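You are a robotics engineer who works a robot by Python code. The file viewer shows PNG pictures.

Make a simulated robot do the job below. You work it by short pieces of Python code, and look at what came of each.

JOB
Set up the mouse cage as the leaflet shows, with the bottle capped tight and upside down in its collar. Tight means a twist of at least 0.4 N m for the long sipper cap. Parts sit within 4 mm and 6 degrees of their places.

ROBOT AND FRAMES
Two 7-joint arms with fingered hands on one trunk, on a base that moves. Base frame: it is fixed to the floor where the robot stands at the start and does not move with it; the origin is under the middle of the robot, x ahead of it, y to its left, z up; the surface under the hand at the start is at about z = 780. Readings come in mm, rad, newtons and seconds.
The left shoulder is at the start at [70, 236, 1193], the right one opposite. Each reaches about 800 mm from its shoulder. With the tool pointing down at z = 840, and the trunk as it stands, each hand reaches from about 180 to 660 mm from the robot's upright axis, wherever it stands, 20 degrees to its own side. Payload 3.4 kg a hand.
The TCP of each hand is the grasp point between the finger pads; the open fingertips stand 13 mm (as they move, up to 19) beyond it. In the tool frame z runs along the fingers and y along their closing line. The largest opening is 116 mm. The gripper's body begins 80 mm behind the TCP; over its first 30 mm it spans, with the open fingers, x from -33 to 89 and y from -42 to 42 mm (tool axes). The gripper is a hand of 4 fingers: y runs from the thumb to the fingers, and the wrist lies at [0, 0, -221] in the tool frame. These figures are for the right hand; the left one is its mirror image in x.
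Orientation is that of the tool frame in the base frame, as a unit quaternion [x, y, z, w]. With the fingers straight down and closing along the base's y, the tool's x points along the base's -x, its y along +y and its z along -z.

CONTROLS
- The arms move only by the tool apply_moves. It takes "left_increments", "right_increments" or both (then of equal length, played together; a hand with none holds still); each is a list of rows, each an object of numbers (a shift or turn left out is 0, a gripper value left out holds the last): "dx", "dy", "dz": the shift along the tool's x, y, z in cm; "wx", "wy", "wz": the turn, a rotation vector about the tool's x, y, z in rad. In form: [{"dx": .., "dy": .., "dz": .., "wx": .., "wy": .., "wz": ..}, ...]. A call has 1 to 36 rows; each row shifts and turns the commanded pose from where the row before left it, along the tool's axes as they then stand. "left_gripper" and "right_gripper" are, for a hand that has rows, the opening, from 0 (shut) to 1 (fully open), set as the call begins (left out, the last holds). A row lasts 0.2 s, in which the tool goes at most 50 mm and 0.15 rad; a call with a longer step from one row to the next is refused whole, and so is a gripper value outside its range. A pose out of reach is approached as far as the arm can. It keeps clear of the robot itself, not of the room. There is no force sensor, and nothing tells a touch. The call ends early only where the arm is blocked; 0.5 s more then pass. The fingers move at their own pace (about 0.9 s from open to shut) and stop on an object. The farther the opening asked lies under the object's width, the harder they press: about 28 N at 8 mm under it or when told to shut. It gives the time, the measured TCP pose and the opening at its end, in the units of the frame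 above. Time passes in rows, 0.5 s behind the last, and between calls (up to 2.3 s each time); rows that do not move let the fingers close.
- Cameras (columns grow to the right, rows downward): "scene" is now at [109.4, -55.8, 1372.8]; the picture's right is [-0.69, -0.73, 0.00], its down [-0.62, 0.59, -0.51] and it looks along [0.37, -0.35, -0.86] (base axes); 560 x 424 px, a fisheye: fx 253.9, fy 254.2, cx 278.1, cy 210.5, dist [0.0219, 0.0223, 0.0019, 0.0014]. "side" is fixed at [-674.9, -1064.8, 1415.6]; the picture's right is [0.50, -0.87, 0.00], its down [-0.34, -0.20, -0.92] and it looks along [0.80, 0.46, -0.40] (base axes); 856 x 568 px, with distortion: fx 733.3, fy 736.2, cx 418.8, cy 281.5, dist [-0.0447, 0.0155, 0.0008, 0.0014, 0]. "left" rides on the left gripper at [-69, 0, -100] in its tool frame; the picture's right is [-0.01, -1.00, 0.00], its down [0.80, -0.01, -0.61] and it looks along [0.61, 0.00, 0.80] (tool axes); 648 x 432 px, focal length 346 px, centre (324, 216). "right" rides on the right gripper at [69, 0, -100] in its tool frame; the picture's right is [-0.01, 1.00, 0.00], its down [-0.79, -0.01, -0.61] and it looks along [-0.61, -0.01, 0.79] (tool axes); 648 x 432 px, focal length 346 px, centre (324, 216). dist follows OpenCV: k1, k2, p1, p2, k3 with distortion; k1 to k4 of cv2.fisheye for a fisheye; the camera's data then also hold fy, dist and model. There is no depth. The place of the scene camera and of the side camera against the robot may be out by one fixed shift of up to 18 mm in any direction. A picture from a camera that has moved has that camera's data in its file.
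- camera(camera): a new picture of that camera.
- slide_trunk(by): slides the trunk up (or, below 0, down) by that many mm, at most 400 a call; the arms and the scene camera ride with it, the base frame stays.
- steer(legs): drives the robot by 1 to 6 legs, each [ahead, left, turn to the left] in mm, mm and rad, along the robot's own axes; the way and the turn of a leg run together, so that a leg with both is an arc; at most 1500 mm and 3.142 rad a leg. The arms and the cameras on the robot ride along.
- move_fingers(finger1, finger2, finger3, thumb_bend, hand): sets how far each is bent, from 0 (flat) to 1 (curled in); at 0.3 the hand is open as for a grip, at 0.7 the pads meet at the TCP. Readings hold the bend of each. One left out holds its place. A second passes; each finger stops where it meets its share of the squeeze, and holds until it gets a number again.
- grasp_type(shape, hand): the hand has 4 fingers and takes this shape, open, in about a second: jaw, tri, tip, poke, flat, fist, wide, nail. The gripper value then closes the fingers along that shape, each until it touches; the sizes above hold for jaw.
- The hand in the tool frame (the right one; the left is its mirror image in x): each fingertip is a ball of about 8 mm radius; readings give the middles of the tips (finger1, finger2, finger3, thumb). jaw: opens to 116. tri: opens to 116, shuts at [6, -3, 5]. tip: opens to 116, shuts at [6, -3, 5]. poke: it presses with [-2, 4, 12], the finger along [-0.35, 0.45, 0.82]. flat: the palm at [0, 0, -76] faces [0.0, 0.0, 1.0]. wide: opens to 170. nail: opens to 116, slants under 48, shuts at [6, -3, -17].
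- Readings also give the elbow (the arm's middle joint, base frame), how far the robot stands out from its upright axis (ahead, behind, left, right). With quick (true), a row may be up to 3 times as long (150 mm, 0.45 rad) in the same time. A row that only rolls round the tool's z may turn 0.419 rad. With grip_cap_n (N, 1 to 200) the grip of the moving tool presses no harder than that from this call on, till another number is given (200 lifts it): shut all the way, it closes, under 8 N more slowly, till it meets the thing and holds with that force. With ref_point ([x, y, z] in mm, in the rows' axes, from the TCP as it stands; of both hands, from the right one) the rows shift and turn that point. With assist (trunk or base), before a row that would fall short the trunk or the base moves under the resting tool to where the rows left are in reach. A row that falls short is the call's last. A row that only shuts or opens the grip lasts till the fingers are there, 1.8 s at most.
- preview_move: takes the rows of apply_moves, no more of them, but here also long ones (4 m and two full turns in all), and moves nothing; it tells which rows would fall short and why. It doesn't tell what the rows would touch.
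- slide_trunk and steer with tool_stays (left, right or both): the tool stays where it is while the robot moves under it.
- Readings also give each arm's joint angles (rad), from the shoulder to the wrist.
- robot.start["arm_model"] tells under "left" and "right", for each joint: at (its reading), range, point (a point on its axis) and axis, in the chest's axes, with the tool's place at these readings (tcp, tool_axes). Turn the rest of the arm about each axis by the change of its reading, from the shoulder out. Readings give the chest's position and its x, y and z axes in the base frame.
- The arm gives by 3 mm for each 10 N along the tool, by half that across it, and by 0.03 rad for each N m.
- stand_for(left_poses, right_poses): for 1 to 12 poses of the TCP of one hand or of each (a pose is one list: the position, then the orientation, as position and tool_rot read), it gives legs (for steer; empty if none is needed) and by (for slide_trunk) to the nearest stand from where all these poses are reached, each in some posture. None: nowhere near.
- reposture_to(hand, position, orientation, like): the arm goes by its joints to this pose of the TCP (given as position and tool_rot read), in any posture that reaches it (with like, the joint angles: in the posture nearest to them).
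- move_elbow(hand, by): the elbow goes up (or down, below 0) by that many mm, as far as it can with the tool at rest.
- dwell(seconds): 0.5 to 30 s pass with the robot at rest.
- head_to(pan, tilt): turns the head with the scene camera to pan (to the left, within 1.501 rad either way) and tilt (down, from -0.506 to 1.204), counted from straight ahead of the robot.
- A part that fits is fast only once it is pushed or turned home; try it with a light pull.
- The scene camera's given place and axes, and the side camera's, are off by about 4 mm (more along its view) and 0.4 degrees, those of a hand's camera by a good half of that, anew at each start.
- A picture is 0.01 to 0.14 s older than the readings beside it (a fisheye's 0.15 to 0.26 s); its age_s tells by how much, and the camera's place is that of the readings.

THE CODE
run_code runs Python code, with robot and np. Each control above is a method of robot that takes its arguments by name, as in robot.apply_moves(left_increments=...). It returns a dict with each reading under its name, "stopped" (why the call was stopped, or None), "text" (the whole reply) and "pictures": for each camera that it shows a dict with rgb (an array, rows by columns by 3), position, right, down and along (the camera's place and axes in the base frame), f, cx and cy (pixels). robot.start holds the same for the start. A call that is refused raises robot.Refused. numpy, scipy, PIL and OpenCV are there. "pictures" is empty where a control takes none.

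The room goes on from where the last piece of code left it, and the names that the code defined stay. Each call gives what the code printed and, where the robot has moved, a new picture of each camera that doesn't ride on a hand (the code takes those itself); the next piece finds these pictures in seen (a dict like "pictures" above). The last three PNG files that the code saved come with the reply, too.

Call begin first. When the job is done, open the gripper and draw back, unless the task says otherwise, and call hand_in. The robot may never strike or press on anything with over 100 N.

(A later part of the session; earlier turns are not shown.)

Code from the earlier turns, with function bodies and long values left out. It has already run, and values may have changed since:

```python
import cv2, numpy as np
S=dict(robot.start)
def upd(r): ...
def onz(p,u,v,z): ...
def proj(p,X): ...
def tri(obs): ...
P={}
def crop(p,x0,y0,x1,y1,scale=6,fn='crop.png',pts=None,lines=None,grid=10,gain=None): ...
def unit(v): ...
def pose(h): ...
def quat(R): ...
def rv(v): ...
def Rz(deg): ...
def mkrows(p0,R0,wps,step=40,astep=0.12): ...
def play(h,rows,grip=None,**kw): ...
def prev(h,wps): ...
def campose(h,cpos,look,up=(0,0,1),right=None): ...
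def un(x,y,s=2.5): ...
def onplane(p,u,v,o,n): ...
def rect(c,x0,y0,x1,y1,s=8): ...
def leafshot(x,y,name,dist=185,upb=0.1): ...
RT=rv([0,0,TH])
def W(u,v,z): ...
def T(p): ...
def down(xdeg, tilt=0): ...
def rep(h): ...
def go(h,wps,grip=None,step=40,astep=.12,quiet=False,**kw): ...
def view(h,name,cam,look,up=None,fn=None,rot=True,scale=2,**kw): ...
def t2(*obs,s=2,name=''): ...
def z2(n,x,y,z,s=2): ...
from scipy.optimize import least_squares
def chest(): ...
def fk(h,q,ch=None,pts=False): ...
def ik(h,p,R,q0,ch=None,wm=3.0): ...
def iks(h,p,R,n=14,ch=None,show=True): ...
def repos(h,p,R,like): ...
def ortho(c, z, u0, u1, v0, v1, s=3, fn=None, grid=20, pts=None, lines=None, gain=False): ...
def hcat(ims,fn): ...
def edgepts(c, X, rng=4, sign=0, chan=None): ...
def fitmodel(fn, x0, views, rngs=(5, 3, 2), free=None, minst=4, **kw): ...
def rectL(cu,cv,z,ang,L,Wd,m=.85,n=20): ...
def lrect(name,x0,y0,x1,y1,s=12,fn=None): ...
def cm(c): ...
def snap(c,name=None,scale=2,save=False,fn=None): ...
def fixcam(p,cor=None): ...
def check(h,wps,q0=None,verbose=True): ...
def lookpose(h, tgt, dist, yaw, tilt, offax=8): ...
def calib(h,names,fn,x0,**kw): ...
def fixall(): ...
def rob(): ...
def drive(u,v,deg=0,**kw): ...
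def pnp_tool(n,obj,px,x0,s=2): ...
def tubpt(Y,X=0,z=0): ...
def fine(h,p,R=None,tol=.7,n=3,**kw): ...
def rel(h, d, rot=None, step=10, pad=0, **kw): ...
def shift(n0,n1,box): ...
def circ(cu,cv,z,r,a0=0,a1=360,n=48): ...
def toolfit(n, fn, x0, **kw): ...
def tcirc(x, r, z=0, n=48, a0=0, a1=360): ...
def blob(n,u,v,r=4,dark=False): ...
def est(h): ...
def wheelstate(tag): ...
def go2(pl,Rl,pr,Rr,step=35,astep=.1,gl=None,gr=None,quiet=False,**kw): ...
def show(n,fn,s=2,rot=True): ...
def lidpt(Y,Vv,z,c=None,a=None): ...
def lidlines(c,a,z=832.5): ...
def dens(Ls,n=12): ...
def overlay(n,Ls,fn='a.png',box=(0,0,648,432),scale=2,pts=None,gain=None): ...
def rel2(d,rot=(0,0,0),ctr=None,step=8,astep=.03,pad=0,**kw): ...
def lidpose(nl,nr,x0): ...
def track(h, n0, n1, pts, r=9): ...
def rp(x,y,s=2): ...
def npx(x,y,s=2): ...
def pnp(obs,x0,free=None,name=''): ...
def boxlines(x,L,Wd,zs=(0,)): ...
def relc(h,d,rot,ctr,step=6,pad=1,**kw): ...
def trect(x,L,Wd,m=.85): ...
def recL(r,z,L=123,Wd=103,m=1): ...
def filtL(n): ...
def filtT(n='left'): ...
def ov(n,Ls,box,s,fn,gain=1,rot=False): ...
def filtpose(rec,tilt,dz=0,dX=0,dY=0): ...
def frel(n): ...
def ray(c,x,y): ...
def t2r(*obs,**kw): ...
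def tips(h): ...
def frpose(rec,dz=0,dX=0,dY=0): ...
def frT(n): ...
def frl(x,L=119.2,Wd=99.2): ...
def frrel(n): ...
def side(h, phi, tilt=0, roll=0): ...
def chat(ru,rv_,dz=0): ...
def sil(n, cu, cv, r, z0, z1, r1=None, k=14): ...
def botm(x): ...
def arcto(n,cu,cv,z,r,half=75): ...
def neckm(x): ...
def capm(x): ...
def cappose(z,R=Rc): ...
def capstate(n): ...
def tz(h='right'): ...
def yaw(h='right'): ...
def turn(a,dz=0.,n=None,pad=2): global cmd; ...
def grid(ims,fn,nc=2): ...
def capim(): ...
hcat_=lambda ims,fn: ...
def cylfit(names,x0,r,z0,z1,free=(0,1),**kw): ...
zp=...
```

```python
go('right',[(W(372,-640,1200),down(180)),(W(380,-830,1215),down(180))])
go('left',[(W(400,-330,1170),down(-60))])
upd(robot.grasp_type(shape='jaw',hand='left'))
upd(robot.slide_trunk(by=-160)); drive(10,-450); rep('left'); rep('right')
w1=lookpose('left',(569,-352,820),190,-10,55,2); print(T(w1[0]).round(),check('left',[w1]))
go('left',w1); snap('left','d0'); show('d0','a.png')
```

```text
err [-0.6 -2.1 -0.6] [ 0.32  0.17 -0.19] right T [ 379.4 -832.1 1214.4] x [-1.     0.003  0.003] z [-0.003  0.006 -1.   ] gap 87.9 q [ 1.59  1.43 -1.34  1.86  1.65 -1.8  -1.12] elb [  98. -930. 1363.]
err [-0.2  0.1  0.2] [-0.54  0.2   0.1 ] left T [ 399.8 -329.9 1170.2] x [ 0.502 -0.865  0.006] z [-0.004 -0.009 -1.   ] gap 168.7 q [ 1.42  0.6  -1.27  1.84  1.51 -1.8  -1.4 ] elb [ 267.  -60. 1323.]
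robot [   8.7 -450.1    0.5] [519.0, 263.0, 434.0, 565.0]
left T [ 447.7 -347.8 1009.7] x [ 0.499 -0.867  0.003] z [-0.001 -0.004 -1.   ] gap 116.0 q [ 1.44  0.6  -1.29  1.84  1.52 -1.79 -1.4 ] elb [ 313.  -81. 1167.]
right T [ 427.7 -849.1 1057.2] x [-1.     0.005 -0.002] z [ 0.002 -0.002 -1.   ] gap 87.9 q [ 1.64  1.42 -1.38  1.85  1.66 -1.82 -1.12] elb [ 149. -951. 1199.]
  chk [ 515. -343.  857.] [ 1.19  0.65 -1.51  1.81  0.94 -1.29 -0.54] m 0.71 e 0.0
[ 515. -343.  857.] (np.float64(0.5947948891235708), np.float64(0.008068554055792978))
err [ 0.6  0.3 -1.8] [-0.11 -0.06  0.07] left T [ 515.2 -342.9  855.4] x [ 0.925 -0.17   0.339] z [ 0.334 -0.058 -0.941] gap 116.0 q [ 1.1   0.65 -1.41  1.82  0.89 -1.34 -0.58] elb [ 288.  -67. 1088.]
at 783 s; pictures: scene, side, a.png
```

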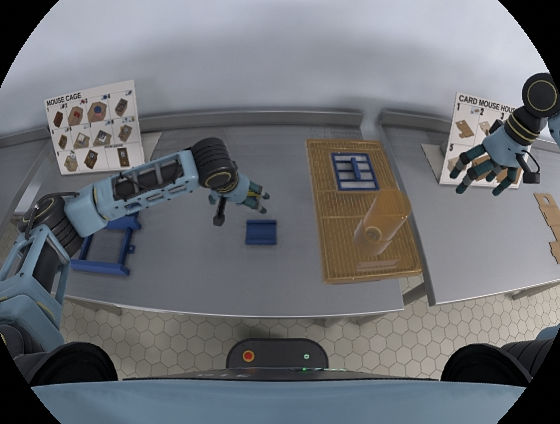

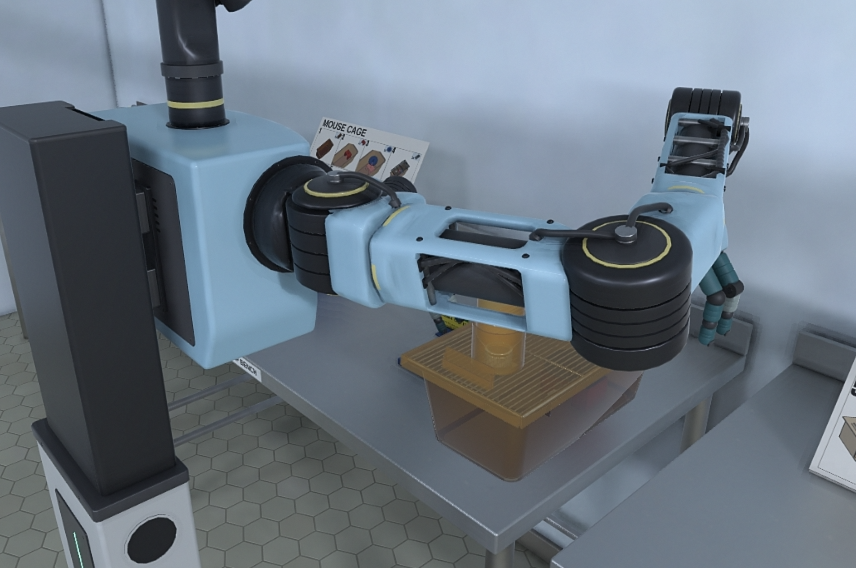

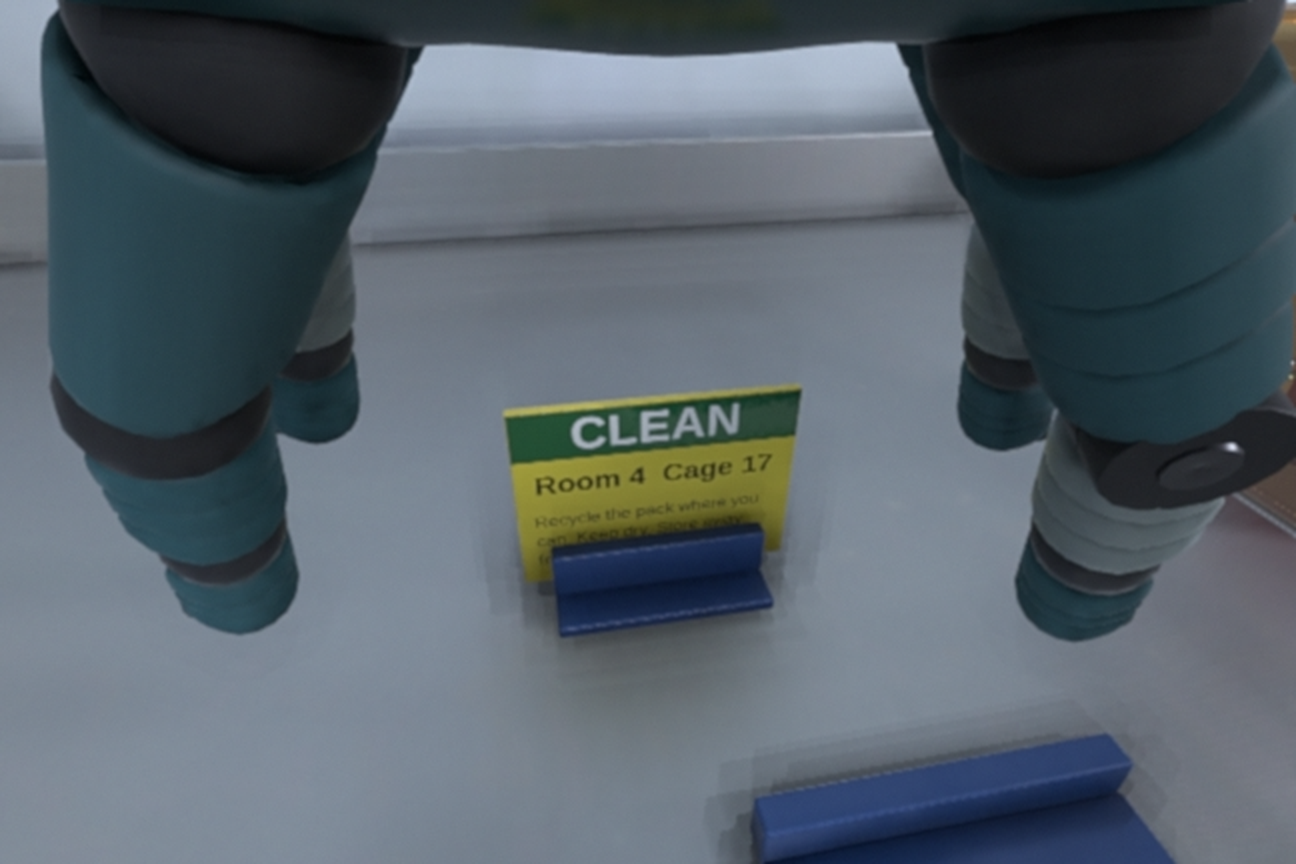

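```python
Rk=side('left',-90,50)
wp=[(W(530,-320,950),down(20)),(W(560,-300,940),side('left',-90,75)),(W(569,-285,880),Rk)]
print(check('left',wp+[(W(569,-310,822),Rk),(W(569,-310,1000),Rk),(W(309,-540,1020),Rk),(W(309,-596,961),Rk)]))
go('left',wp); snap('left','d1'); show('d1','a.png',rot=False)
```

```text
chk [ 530. -320.  950.] [ 1.61  0.54 -1.68  1.48  1.61 -1.49 -0.29] m 0.52 e 0.0
  chk [ 560. -300.  940.] [ 1.43  0.65 -1.47  1.36  1.66 -1.4   0.69] m 0.61 e 0.0
  chk [ 569. -285.  880.] [ 0.98  0.66 -1.    1.15  1.76 -1.32  0.26] m 0.69 e 0.0
  chk [ 569. -310.  822.] [ 0.89  0.53 -0.96  1.02  1.66 -1.26  0.18] m 0.75 e 0.0
  chk [ 569. -310. 1000.] [ 1.25  0.72 -1.11  1.3   1.88 -1.39  0.49] m 0.62 e 0.0
  chk [ 309. -540. 1020.] [ 1.3   0.52 -1.35  2.27  1.35 -1.09  1.72] m 0.24 e 0.0
  chk [ 309. -596.  961.] [ 1.1   0.3  -1.4   2.09  1.1  -1.11  1.71] m 0.42 e 0.0
(np.float64(0.24480071477838727), np.float64(0.036133489263450815))
err [ 0.9 -0.3  1.6] [-0.13  0.08  0.29] left T [ 569.9 -285.3  881.6] x [-0.005  0.765 -0.644] z [ 0.002 -0.644 -0.765] gap 116.0 q [ 0.9   0.62 -0.83  1.16  1.64 -1.39  0.27] elb [ 271.  -69. 1058.]
at 788 s; pictures: scene, side, a.png
```

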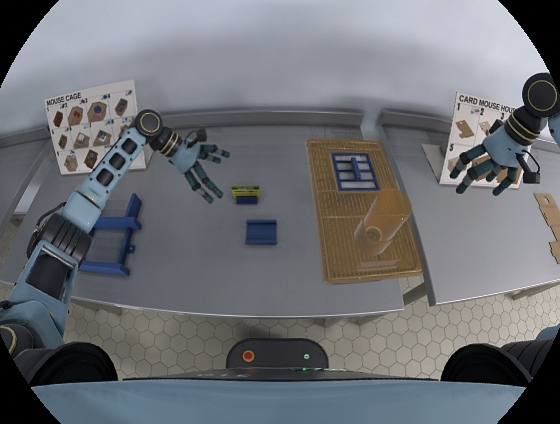

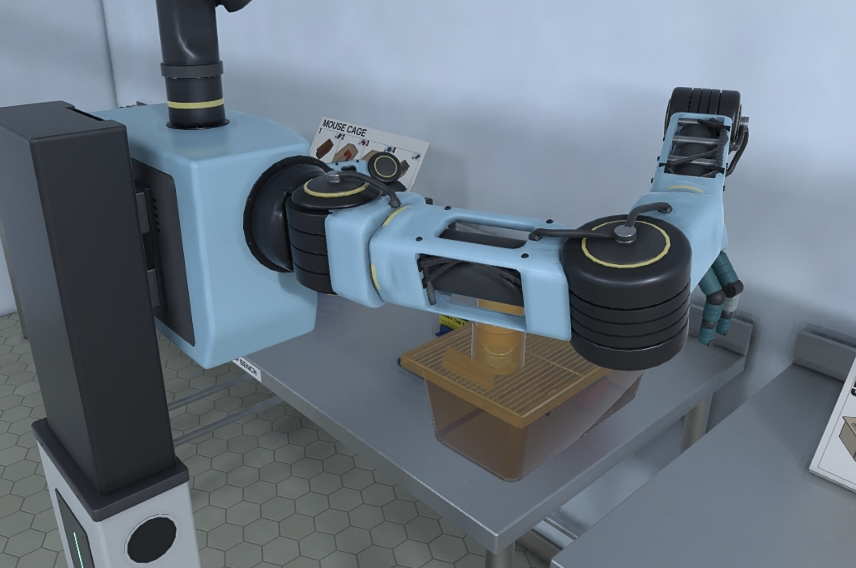

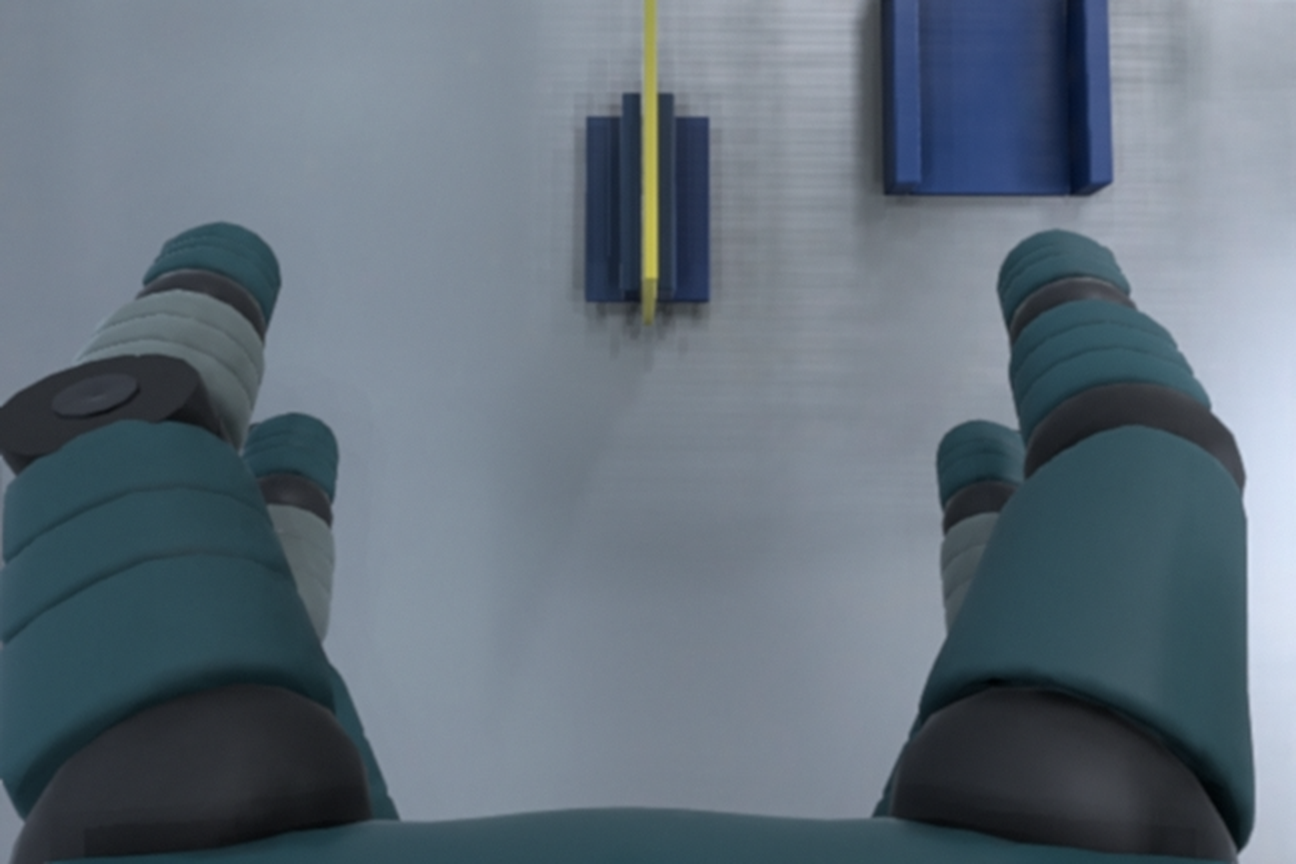

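```python
def R2(x,y): return (1295-x,863-y)
tl=t2(('d0',*R2(504.5,413)),('d1',650.5,278),name='top left')
bl=t2(('d0',*R2(526,581)),('d1',648,322),name='bottom left')
far=T(onz(P['d1'],(650+.5)/2-.5,2,tl[2])); print('along top edge',far, 'yaw',np.degrees(np.arctan2(far[0]-tl[0],-(far[1]-tl[1]))))
trr=T(onz(P['d0'],*[(a+.5)/2-.5 for a in R2(801,387.5)],tl[2])); print('top right',trr,np.linalg.norm(trr-tl))
print('thickness',T(onz(P['d1'],321.2,100,tl[2]))-T(onz(P['d1'],328.6,100,tl[2])))
crop(P['d1'],290,0,360,170,6,'a.png')
```

```text
top left [ 568.3 -316.3  839.5] [0. 0.] [0. 0.]
bottom left [ 568.1 -316.7  783.8] [-1.2  0.6] [0.3 1.1]
along top edge [ 568.958 -382.259  839.512] yaw 0.5809004492666905
top right [ 567.802 -391.394  839.512] 75.12891027144792
thickness [3.485 0.045 0.   ]
at 788 s; pictures: a.png
```

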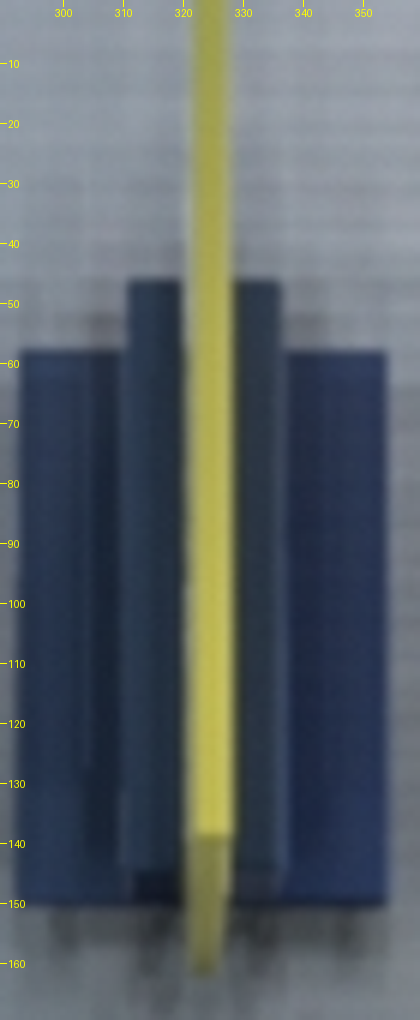

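```python
Rk=side('left',-90+0.55,50)
pin=W(568.4,-325.5,830.3); Tk=pin-Rk@np.array([-19,0,4.5]); print(T(Tk))
play('left',[dict(dx=0)]*7,0.16,grip_cap_n=200); rep('left'); print(S['left_fingertips'])
go('left',[(Tk-35*Rk[:,2],Rk)],step=15); fine('left',Tk-30*Rk[:,2],Rk,n=1)
snap('left','d2'); show('d2','a.png',rot=False); t,R=P['d2']['tool']; print(R.T@(pin-t))
```

```text
[ 568.233 -308.053  821.534]
left T [ 569.8 -285.4  881.8] x [-0.005  0.766 -0.642] z [-0.001 -0.642 -0.766] gap 17.9 q [ 0.9   0.62 -0.83  1.17  1.64 -1.39  0.28] elb [ 271.  -69. 1058.]
[[-19.1, 17.1, 6.0], [18.6, 17.1, 4.1], [19.1, -17.0, 4.5], [-19.1, -16.6, 4.8]]
err [ 0.7 -0.6 -0.3] [-0.09 -0.13 -0.36] left T [ 568.7 -286.1  848. ] x [-0.001  0.765 -0.644] z [ 0.004 -0.644 -0.765] gap 17.9 q [ 0.87  0.61 -0.88  1.12  1.65 -1.33  0.21] elb [ 272.  -74. 1051.]
fine err [-1.4 -0.9 -0.3] [-0.05 -0.23  0.29]
[-18.096   0.233  34.692]
at 793 s; pictures: scene, side, a.png
```

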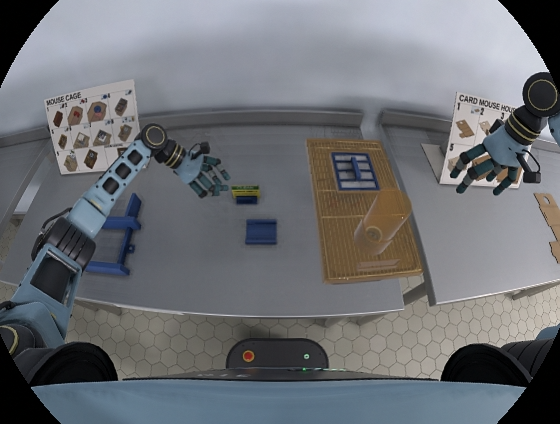

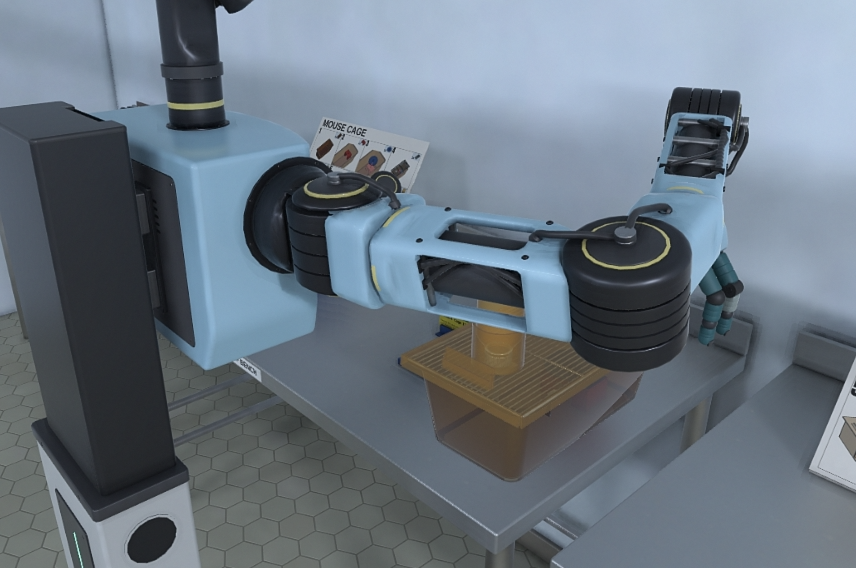

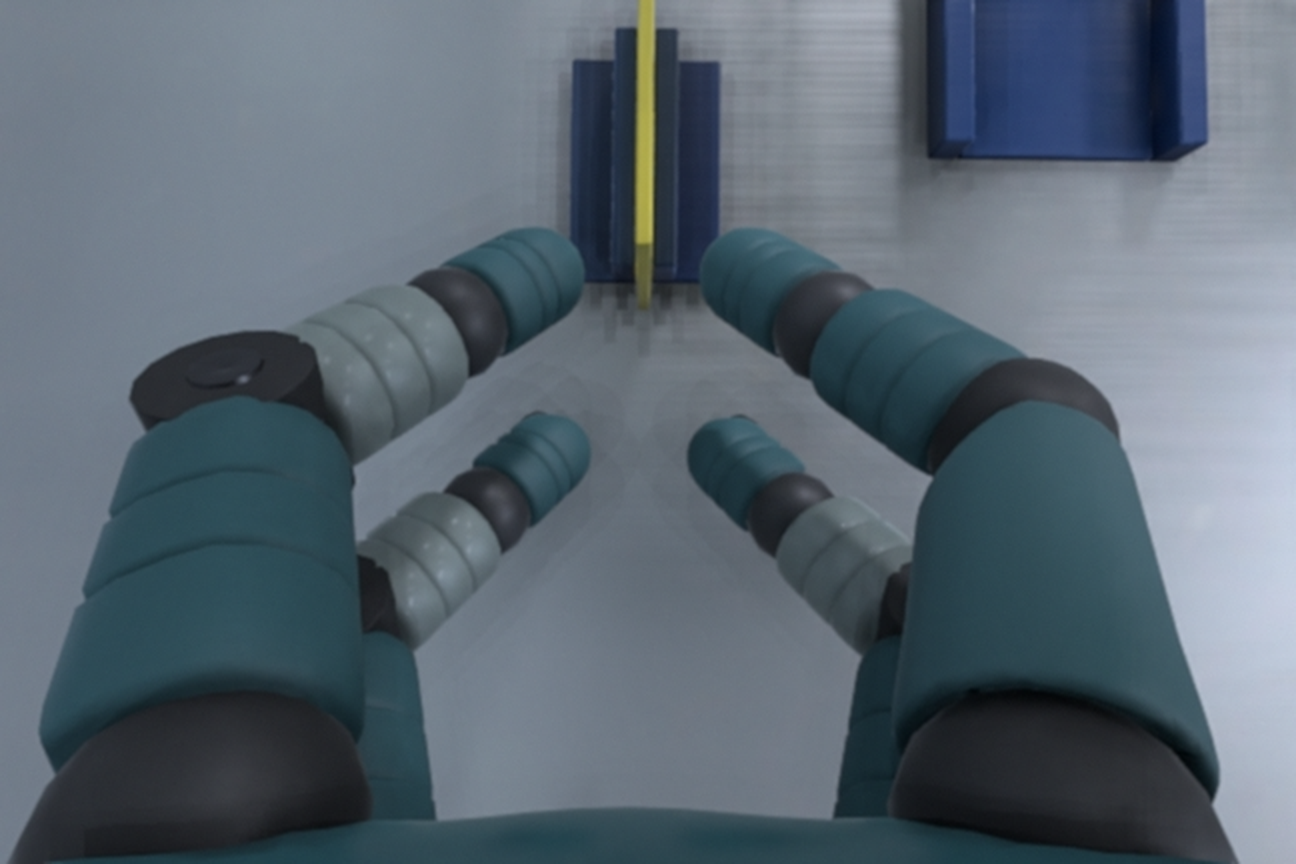

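```python
play('left',[dict(dz=1,dx=.03)]*3+[dict(dx=0)]); rep('left')
snap('left','d3'); t,R=P['d3']['tool']; print(R.T@(pin-t)); show('d3','a.png',rot=False)
play('left',[dict(dx=0)]*6,0.0,grip_cap_n=200); rep('left'); print(S['left_fingertips'])
snap('left','d4'); show('d4','b.png',rot=False)
```

```text
left T [ 568.2 -307.4  820.8] x [-0.01   0.765 -0.644] z [ 0.01  -0.644 -0.765] gap 17.9 q [ 0.85  0.55 -0.9   1.07  1.62 -1.27  0.2 ] elb [ 272.  -85. 1041.]
[-19.784  -0.262   4.476]
left T [ 568.4 -307.1  820.9] x [-0.009  0.765 -0.643] z [ 0.013 -0.643 -0.765] gap 0.1 q [ 0.85  0.55 -0.9   1.07  1.62 -1.27  0.2 ] elb [ 272.  -85. 1041.]
[[-18.8, 8.5, 4.1], [19.4, 3.3, 4.1], [19.1, -4.5, 2.9], [-18.6, -3.7, 4.0]]
at 796 s; pictures: scene, side, a.png, b.png
```

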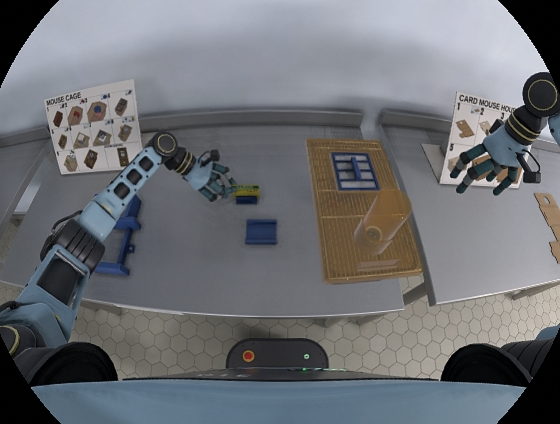

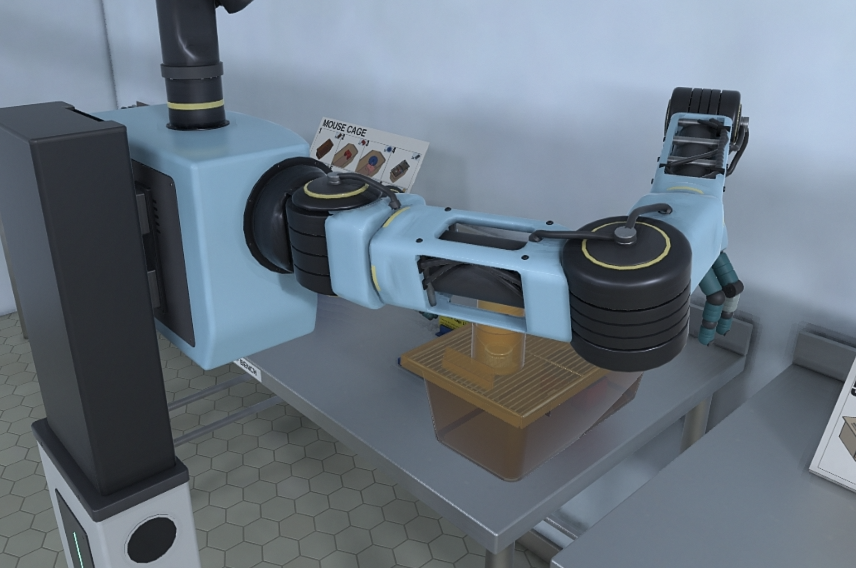

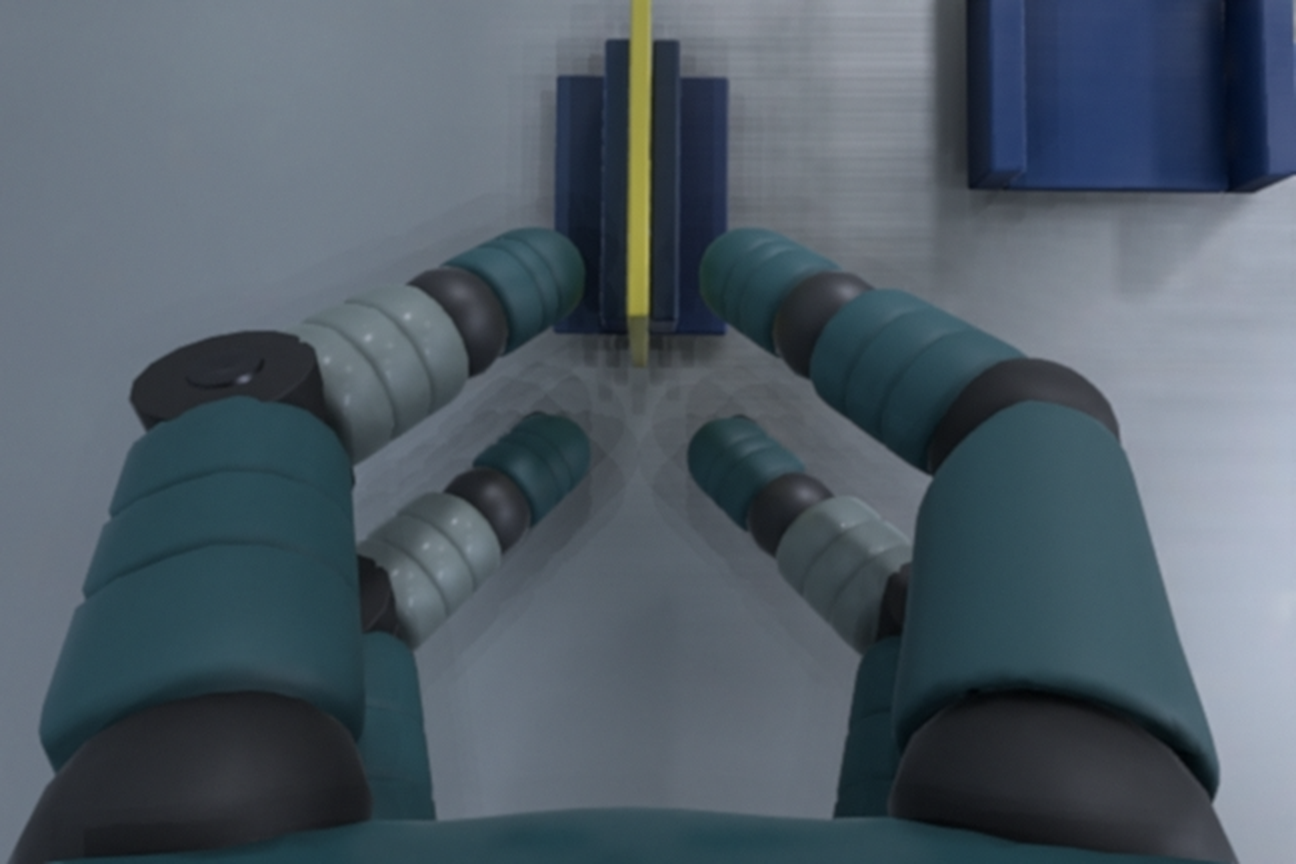

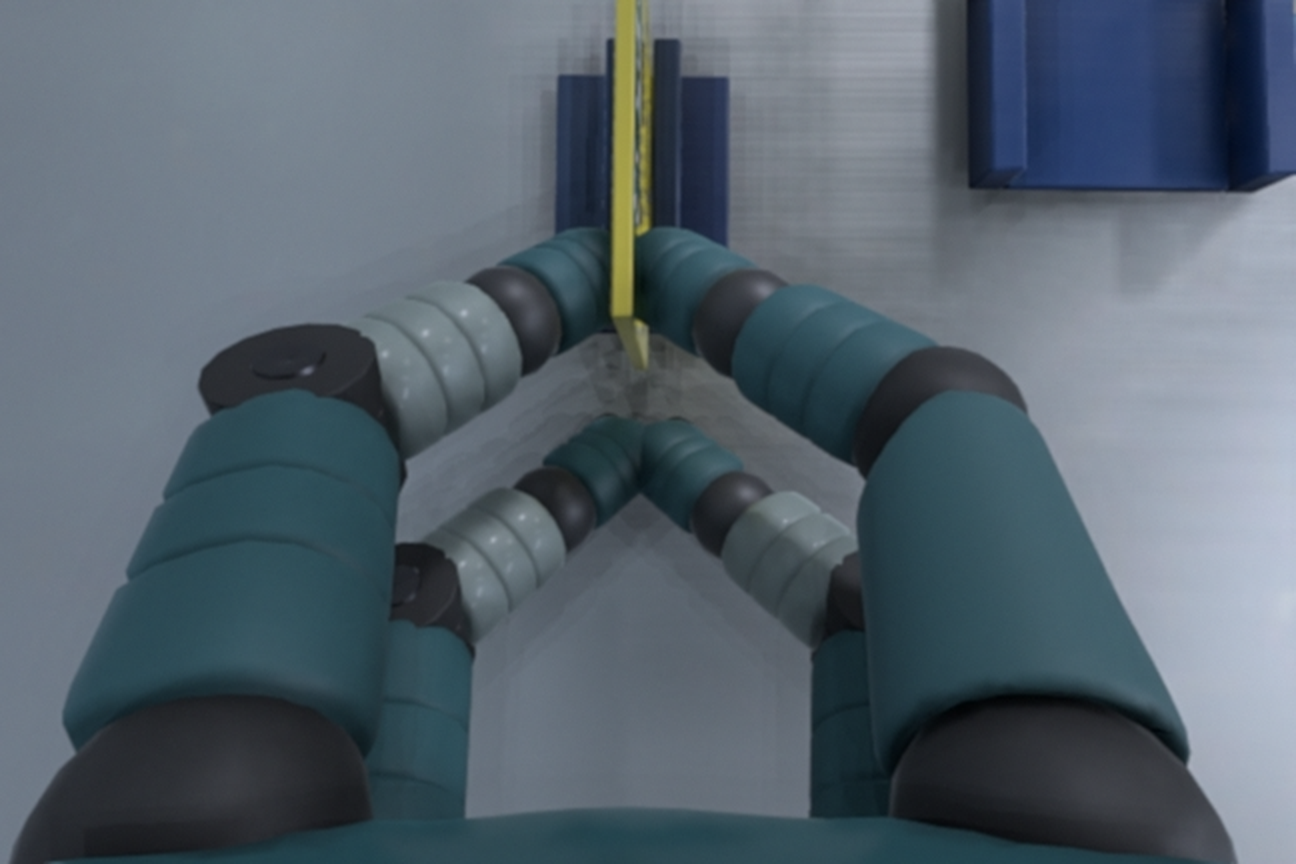

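```python
rel('left',(-2.4,0,0),pad=1); snap('left','d5')
rel('left',(0,0,6),step=2,pad=1); snap('left','d6')
hcat_([crop(P[n],260,0,390,230,4,'x.png') for n in('d5','d6')],'a.png')
```

```text
rel [-2.4  0.   0. ] -> [-2.4 -0.4  0.1] at [ 566.  -307.5  821. ] rot [0. 0. 0.] gap 0.1
rel [0 0 6] -> [1.  0.4 6. ] at [ 567. -307.  827.] rot [0.02 0.03 0.09] gap 0.1
at 797 s; pictures: scene, side, x.png, a.png
```

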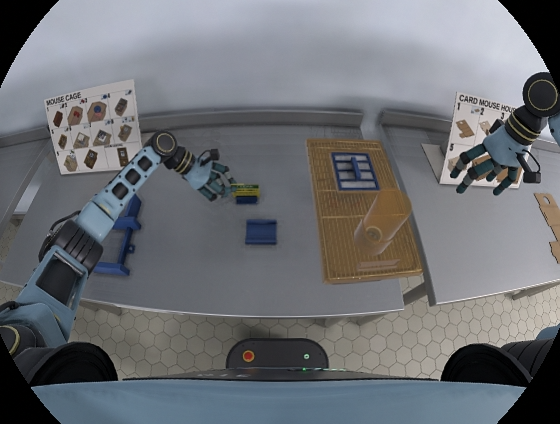

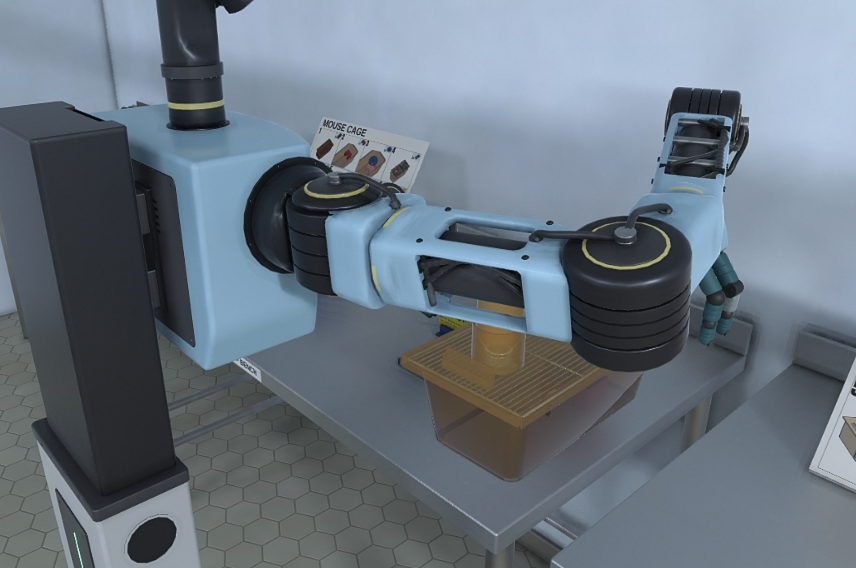

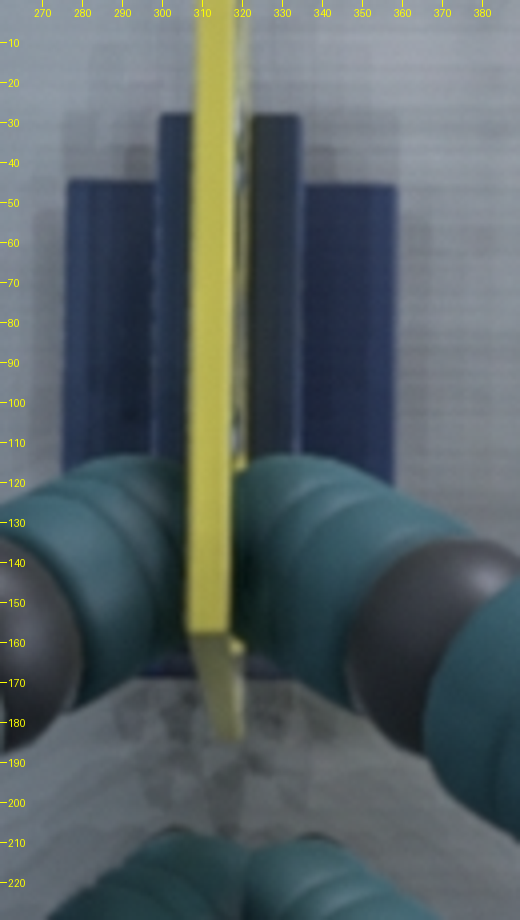

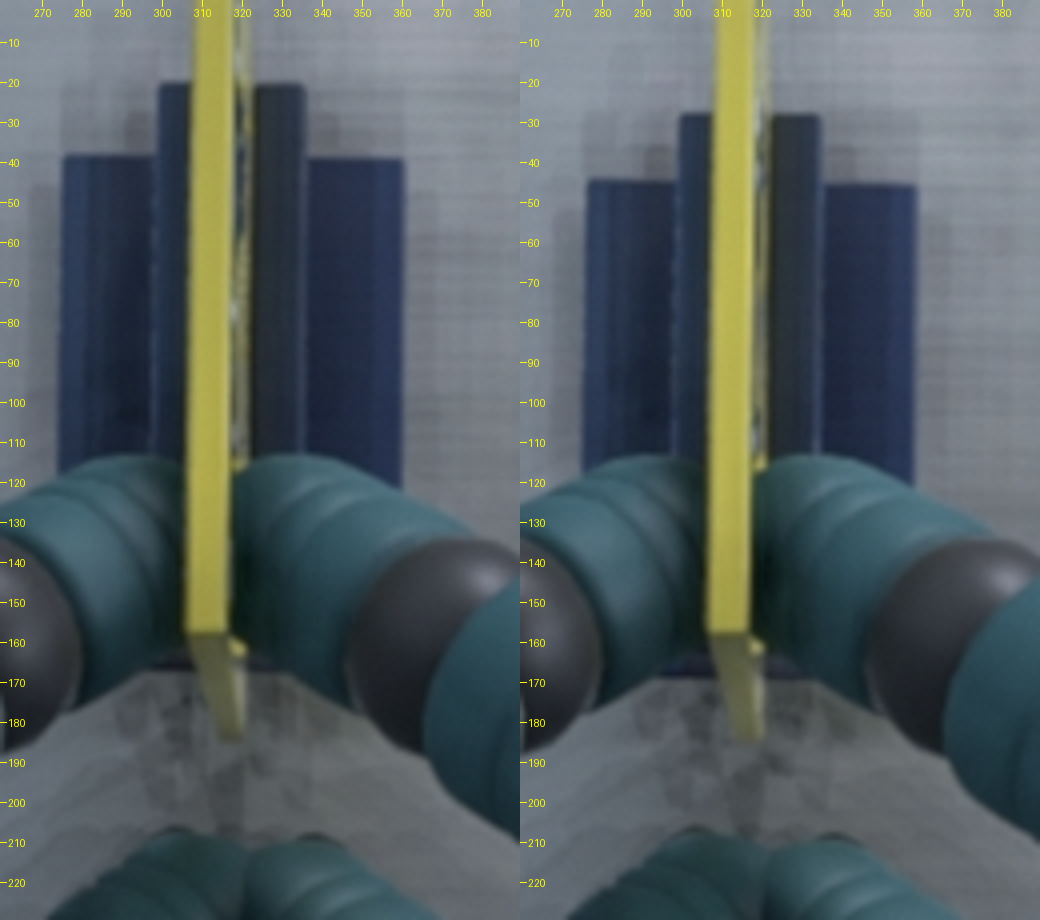

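```python
rel('left',(0,0,22),step=4,pad=1); snap('left','d7')
Rk2=side('left',-90+2.3,50)
go('left',[(W(560,-307,1010),Rk2)],step=20); snap('left','d8')
hcat_([crop(P[n],260,0,390,230,4,'x.png') for n in('d7','d8')],'a.png')
print(S['left_fingertips'])
wr=lookpose('right',(309,-639,965),250,50,72,2); print(T(wr[0]).round(),T(wr[1][:,2]).round(2),check('right',[(W(300,-850,1060),down(220)),wr]))
```

```text
rel [ 0  0 22] -> [-2.5 -0.5 20.9] at [ 564.5 -307.5  847.9] rot [-0.02 -0.03 -0.09] gap 0.1
err [0.3 0.3 1.9] [ 0.47  0.28 -0.3 ] left T [ 560.3 -306.7 1011.9] x [-0.03   0.771 -0.636] z [ 0.019 -0.636 -0.771] gap 0.1 q [ 1.07  0.69 -0.8   1.4   1.69 -1.52  0.6 ] elb [ 279.  -53. 1099.]
[[-18.8, 8.5, 4.1], [19.4, 3.3, 4.1], [19.1, -4.5, 2.9], [-19.3, -4.1, 4.9]]
  chk [ 300. -850. 1060.] [ 0.88  2.08 -0.71  2.29  1.96 -1.53 -1.91] m 0.22 e 0.0
  chk [ 231. -734. 1004.] [ 1.71  2.54 -1.71  2.51  2.06 -1.29 -2.57] m 0.00 e 56.1
[ 231. -734. 1004.] [ 0.38  0.46 -0.8 ] (np.float64(4.440892098500626e-16), np.float64(56.05279100394858))
at 801 s; pictures: scene, side, x.png, a.png
```

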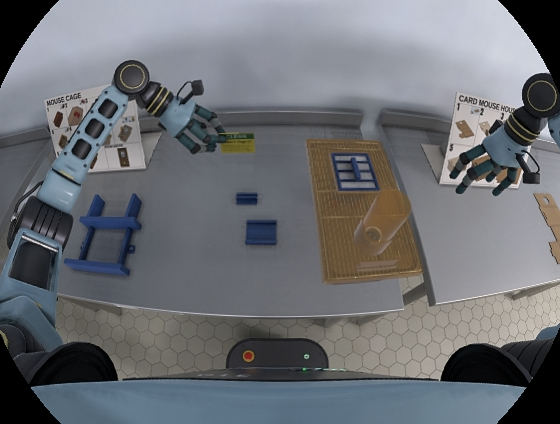

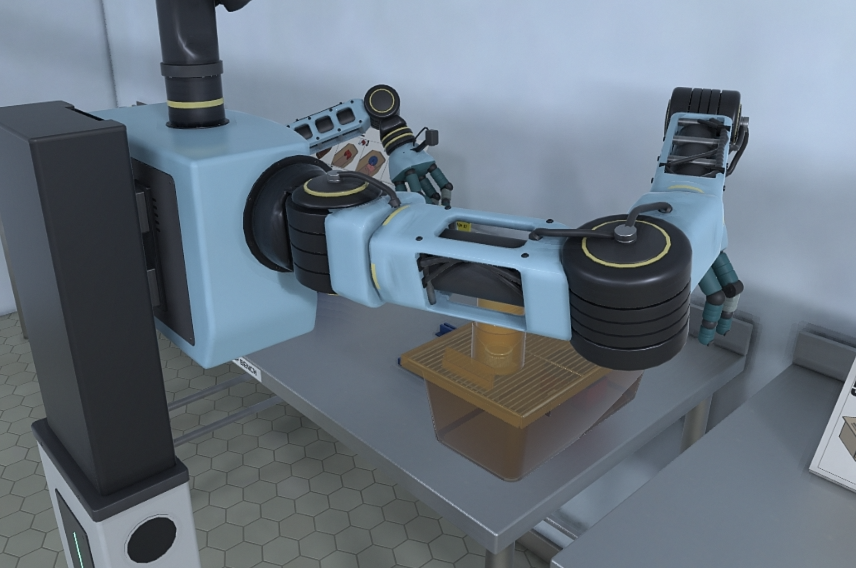

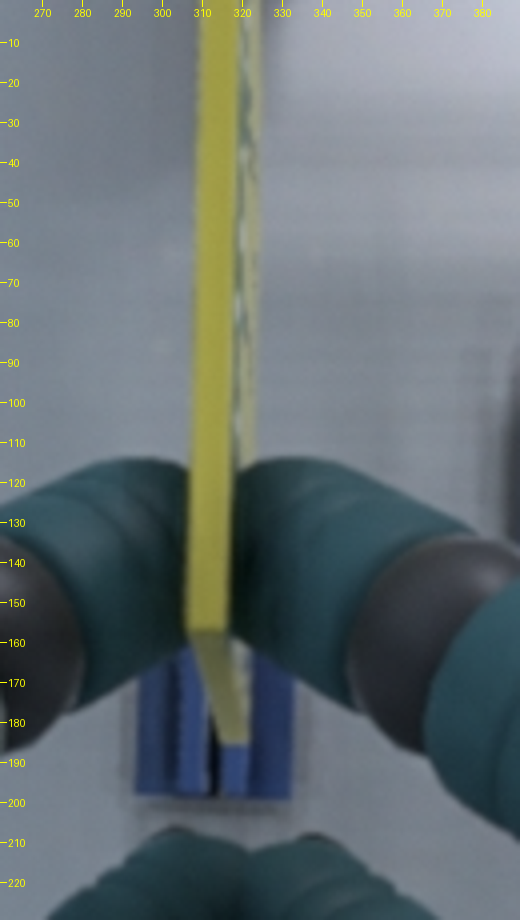

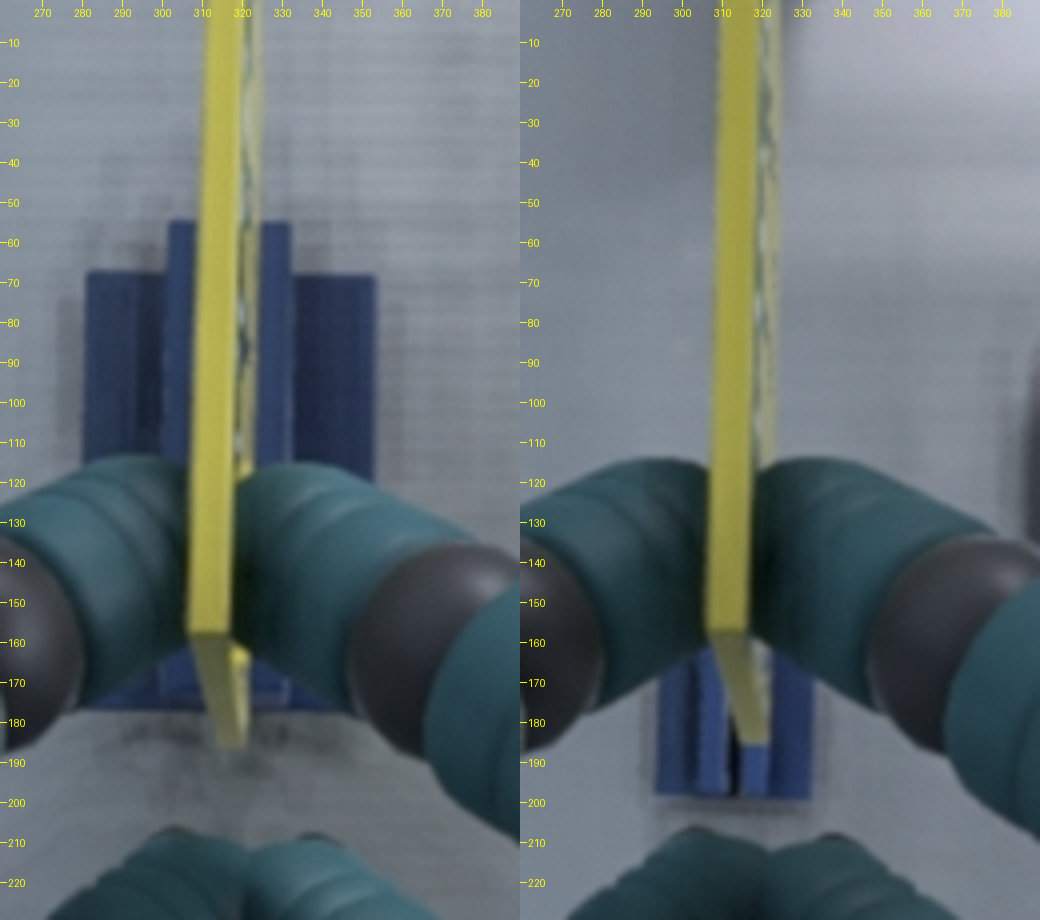

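```python
t,R=P['d4']['tool']
cor={k:R.T@(W(568.4,v,z)-t) for k,(v,z) in dict(tl=(-316.3,839.5),bl=(-316.5,783.8),tr=(-391.8,839.5),br=(-392,783.8)).items()}
def cardfit(n,obs):
    t,R=P[n]['tool']
    def pts(x):
        c={k:v.copy() for k,v in cor.items()}
        c['tl'][1]=x[0]; c['bl'][1]=x[0]+x[1]; c['tr'][1]=x[0]+x[2]; c['br'][1]=x[0]+x[1]+x[2]; return c
    def res(x):
        c=pts(x); pr=lambda q:proj(P[n],t+R@q); out=[pr(c['tl'])[0]-obs[0],pr(c['bl'])[0]-obs[1]]
        for a,b,o in(('tl','tr',obs[2]),('bl','br',obs[3])):
            A,B=pr(c[a]),pr(c[b]); out.append(A[0]+(B[0]-A[0])*(5-A[1])/(B[1]-A[1])-o)
        return np.array(out)
    s=least_squares(res,[2,0,0]); c=pts(s.x); print(s.x.round(2),s.fun.round(2),{k:proj(P[n],t+R@v).round(1) for k,v in c.items()}); return c
cc=cardfit('d8',(311.2,318.4,314.2,322.0)); print(cc)
drive(-95,-455); rep('left'); rep('right')
for yw in(45,60,75):
    wr=lookpose('right',(309,-639,960),250,yw,72,2); print(T(wr[0]).round(),T(wr[1][:,2]).round(2),check('right',[(W(280,-850,1060),down(220)),wr]))
```

```text
[ 2.69 -1.72 -1.05] [-0.06  0.05  0.06 -0.06] {'tl': array([311.1, 156.6]), 'bl': array([318.5, 182.6]), 'tr': array([316.3, -92.4]), 'br': array([321.7,  19.9])}
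{'tl': array([-18.735,   2.692,  -8.289]), 'bl': array([16.875,  0.968, 34.541]), 'tr': array([-76.611,   1.638,  40.183]), 'br': array([-41.   ,  -0.085,  83.013])}
robot [ -95.3 -451.3    0. ] [605.0, 263.0, 468.0, 565.0]
left T [ 460.4 -311.9 1009. ] x [-0.03   0.771 -0.636] z [ 0.019 -0.636 -0.771] gap 0.1 q [ 1.07  0.68 -0.81  1.4   1.69 -1.52  0.6 ] elb [ 181.  -60. 1101.]
right T [ 326.1 -854.8 1054.7] x [-1.     0.007  0.002] z [-0.002 -0.002 -1.   ] gap 87.9 q [ 1.64  1.42 -1.38  1.85  1.66 -1.82 -1.12] elb [  43. -955. 1202.]
  chk [ 280. -850. 1060.] [ 1.2   1.57 -0.91  2.03  1.7  -1.84 -1.78] m 0.17 e 0.0
  chk [ 223. -726.  999.] [ 1.47  2.1  -1.56  2.51  1.88 -0.92 -2.09] m 0.00 e 27.2
[ 223. -726.  999.] [ 0.42  0.42 -0.8 ] (np.float64(4.440892098500626e-16), np.float64(27.22419578099338))
  chk [ 280. -850. 1060.] [ 1.2   1.57 -0.91  2.03  1.7  -1.84 -1.78] m 0.17 e 0.0
  chk [ 248. -746.  999.] [ 1.52  2.   -1.58  2.39  1.98 -1.03 -2.37] m 0.13 e 0.1
[ 248. -746.  999.] [ 0.3   0.52 -0.8 ] (np.float64(0.12574110315864528), np.float64(0.06220398604761293))
  chk [ 280. -850. 1060.] [ 1.2   1.57 -0.91  2.03  1.7  -1.84 -1.78] m 0.17 e 0.0
  chk [ 278. -758.  999.] [ 1.49  1.79 -1.55  2.13  2.12 -1.18 -2.67] m 0.33 e 0.0
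[ 278. -758.  999.] [ 0.15  0.58 -0.8 ] (np.float64(0.17049742849131055), np.float64(0.04481542519324396))
at 803 s; pictures: scene, side
```

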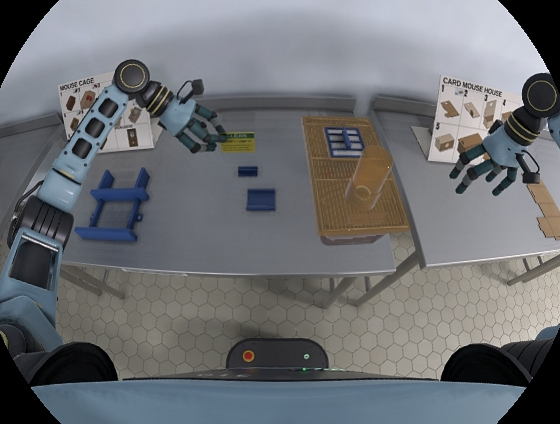

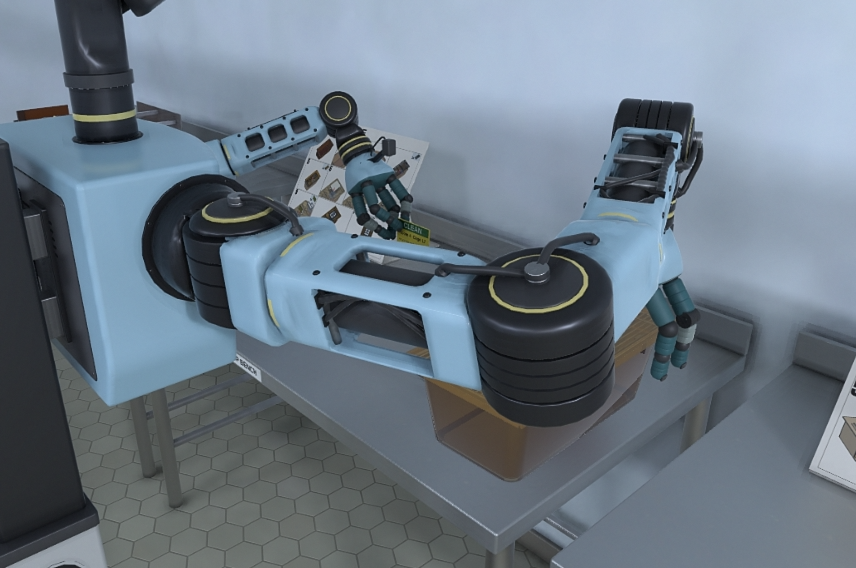

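```python
wr=lookpose('right',(309,-639,960),260,60,72,2)
go('right',[(W(280,-850,1060),down(220)),wr],grip=1.0)
snap('right','e0'); show('e0','a.png')
def cardframe(c):
    ex=unit(c['tl']-c['tr']+c['bl']-c['br']); ez=c['tl']-c['bl']+c['tr']-c['br']; ez=unit(ez-ex*(ez@ex))
    return (c['bl']+c['br'])/2,np.stack([np.cross(ex,ez),ex,ez],1)
slot=np.array([372.4-63.5*np.cos(np.radians(2.2)),-636.5-63.5*np.sin(np.radians(2.2)),922.5,2.2])
def cardpose(c,dz,dX=0,dY=0):
    o,Rc=cardframe(c); Rt=RT@Rz(slot[3])@Rc.T
    return W(*(slot[:3]+Rz(slot[3])@np.array([dX,dY,dz])))-Rt@o,Rt
wp=[cardpose(cc,60,30,200),cardpose(cc,60,-8,80),cardpose(cc,50,-8,0)]
print([T(w[0]).round() for w in wp],check('left',wp))
```

```text
err [-0.1 -0.9  2.2] [-0.11 -0.11  0.22] right T [ 243.3 -755.  1003.8] x [-0.391 -0.701 -0.596] z [ 0.298  0.517 -0.803] gap 115.8 q [ 1.59  2.04 -1.6   2.39  2.   -1.09 -2.39] elb [-120. -947. 1183.]
  chk [ 327. -391. 1020.] [ 1.16  0.96 -1.1   2.08  1.73 -1.16  1.06] m 0.43 e 0.0
  chk [ 294. -512. 1020.] [ 1.29  0.6  -1.28  2.07  1.48 -1.1   1.45] m 0.44 e 0.0
  chk [ 297. -592. 1010.] [ 1.32  0.32 -1.36  1.87  1.37 -1.07  1.54] m 0.64 e 0.0
[array([ 327., -391., 1020.]), array([ 294., -512., 1020.]), array([ 297., -592., 1010.])] (np.float64(0.4121774364081636), np.float64(0.013288043071273467))
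at 806 s; pictures: scene, side, a.png
```

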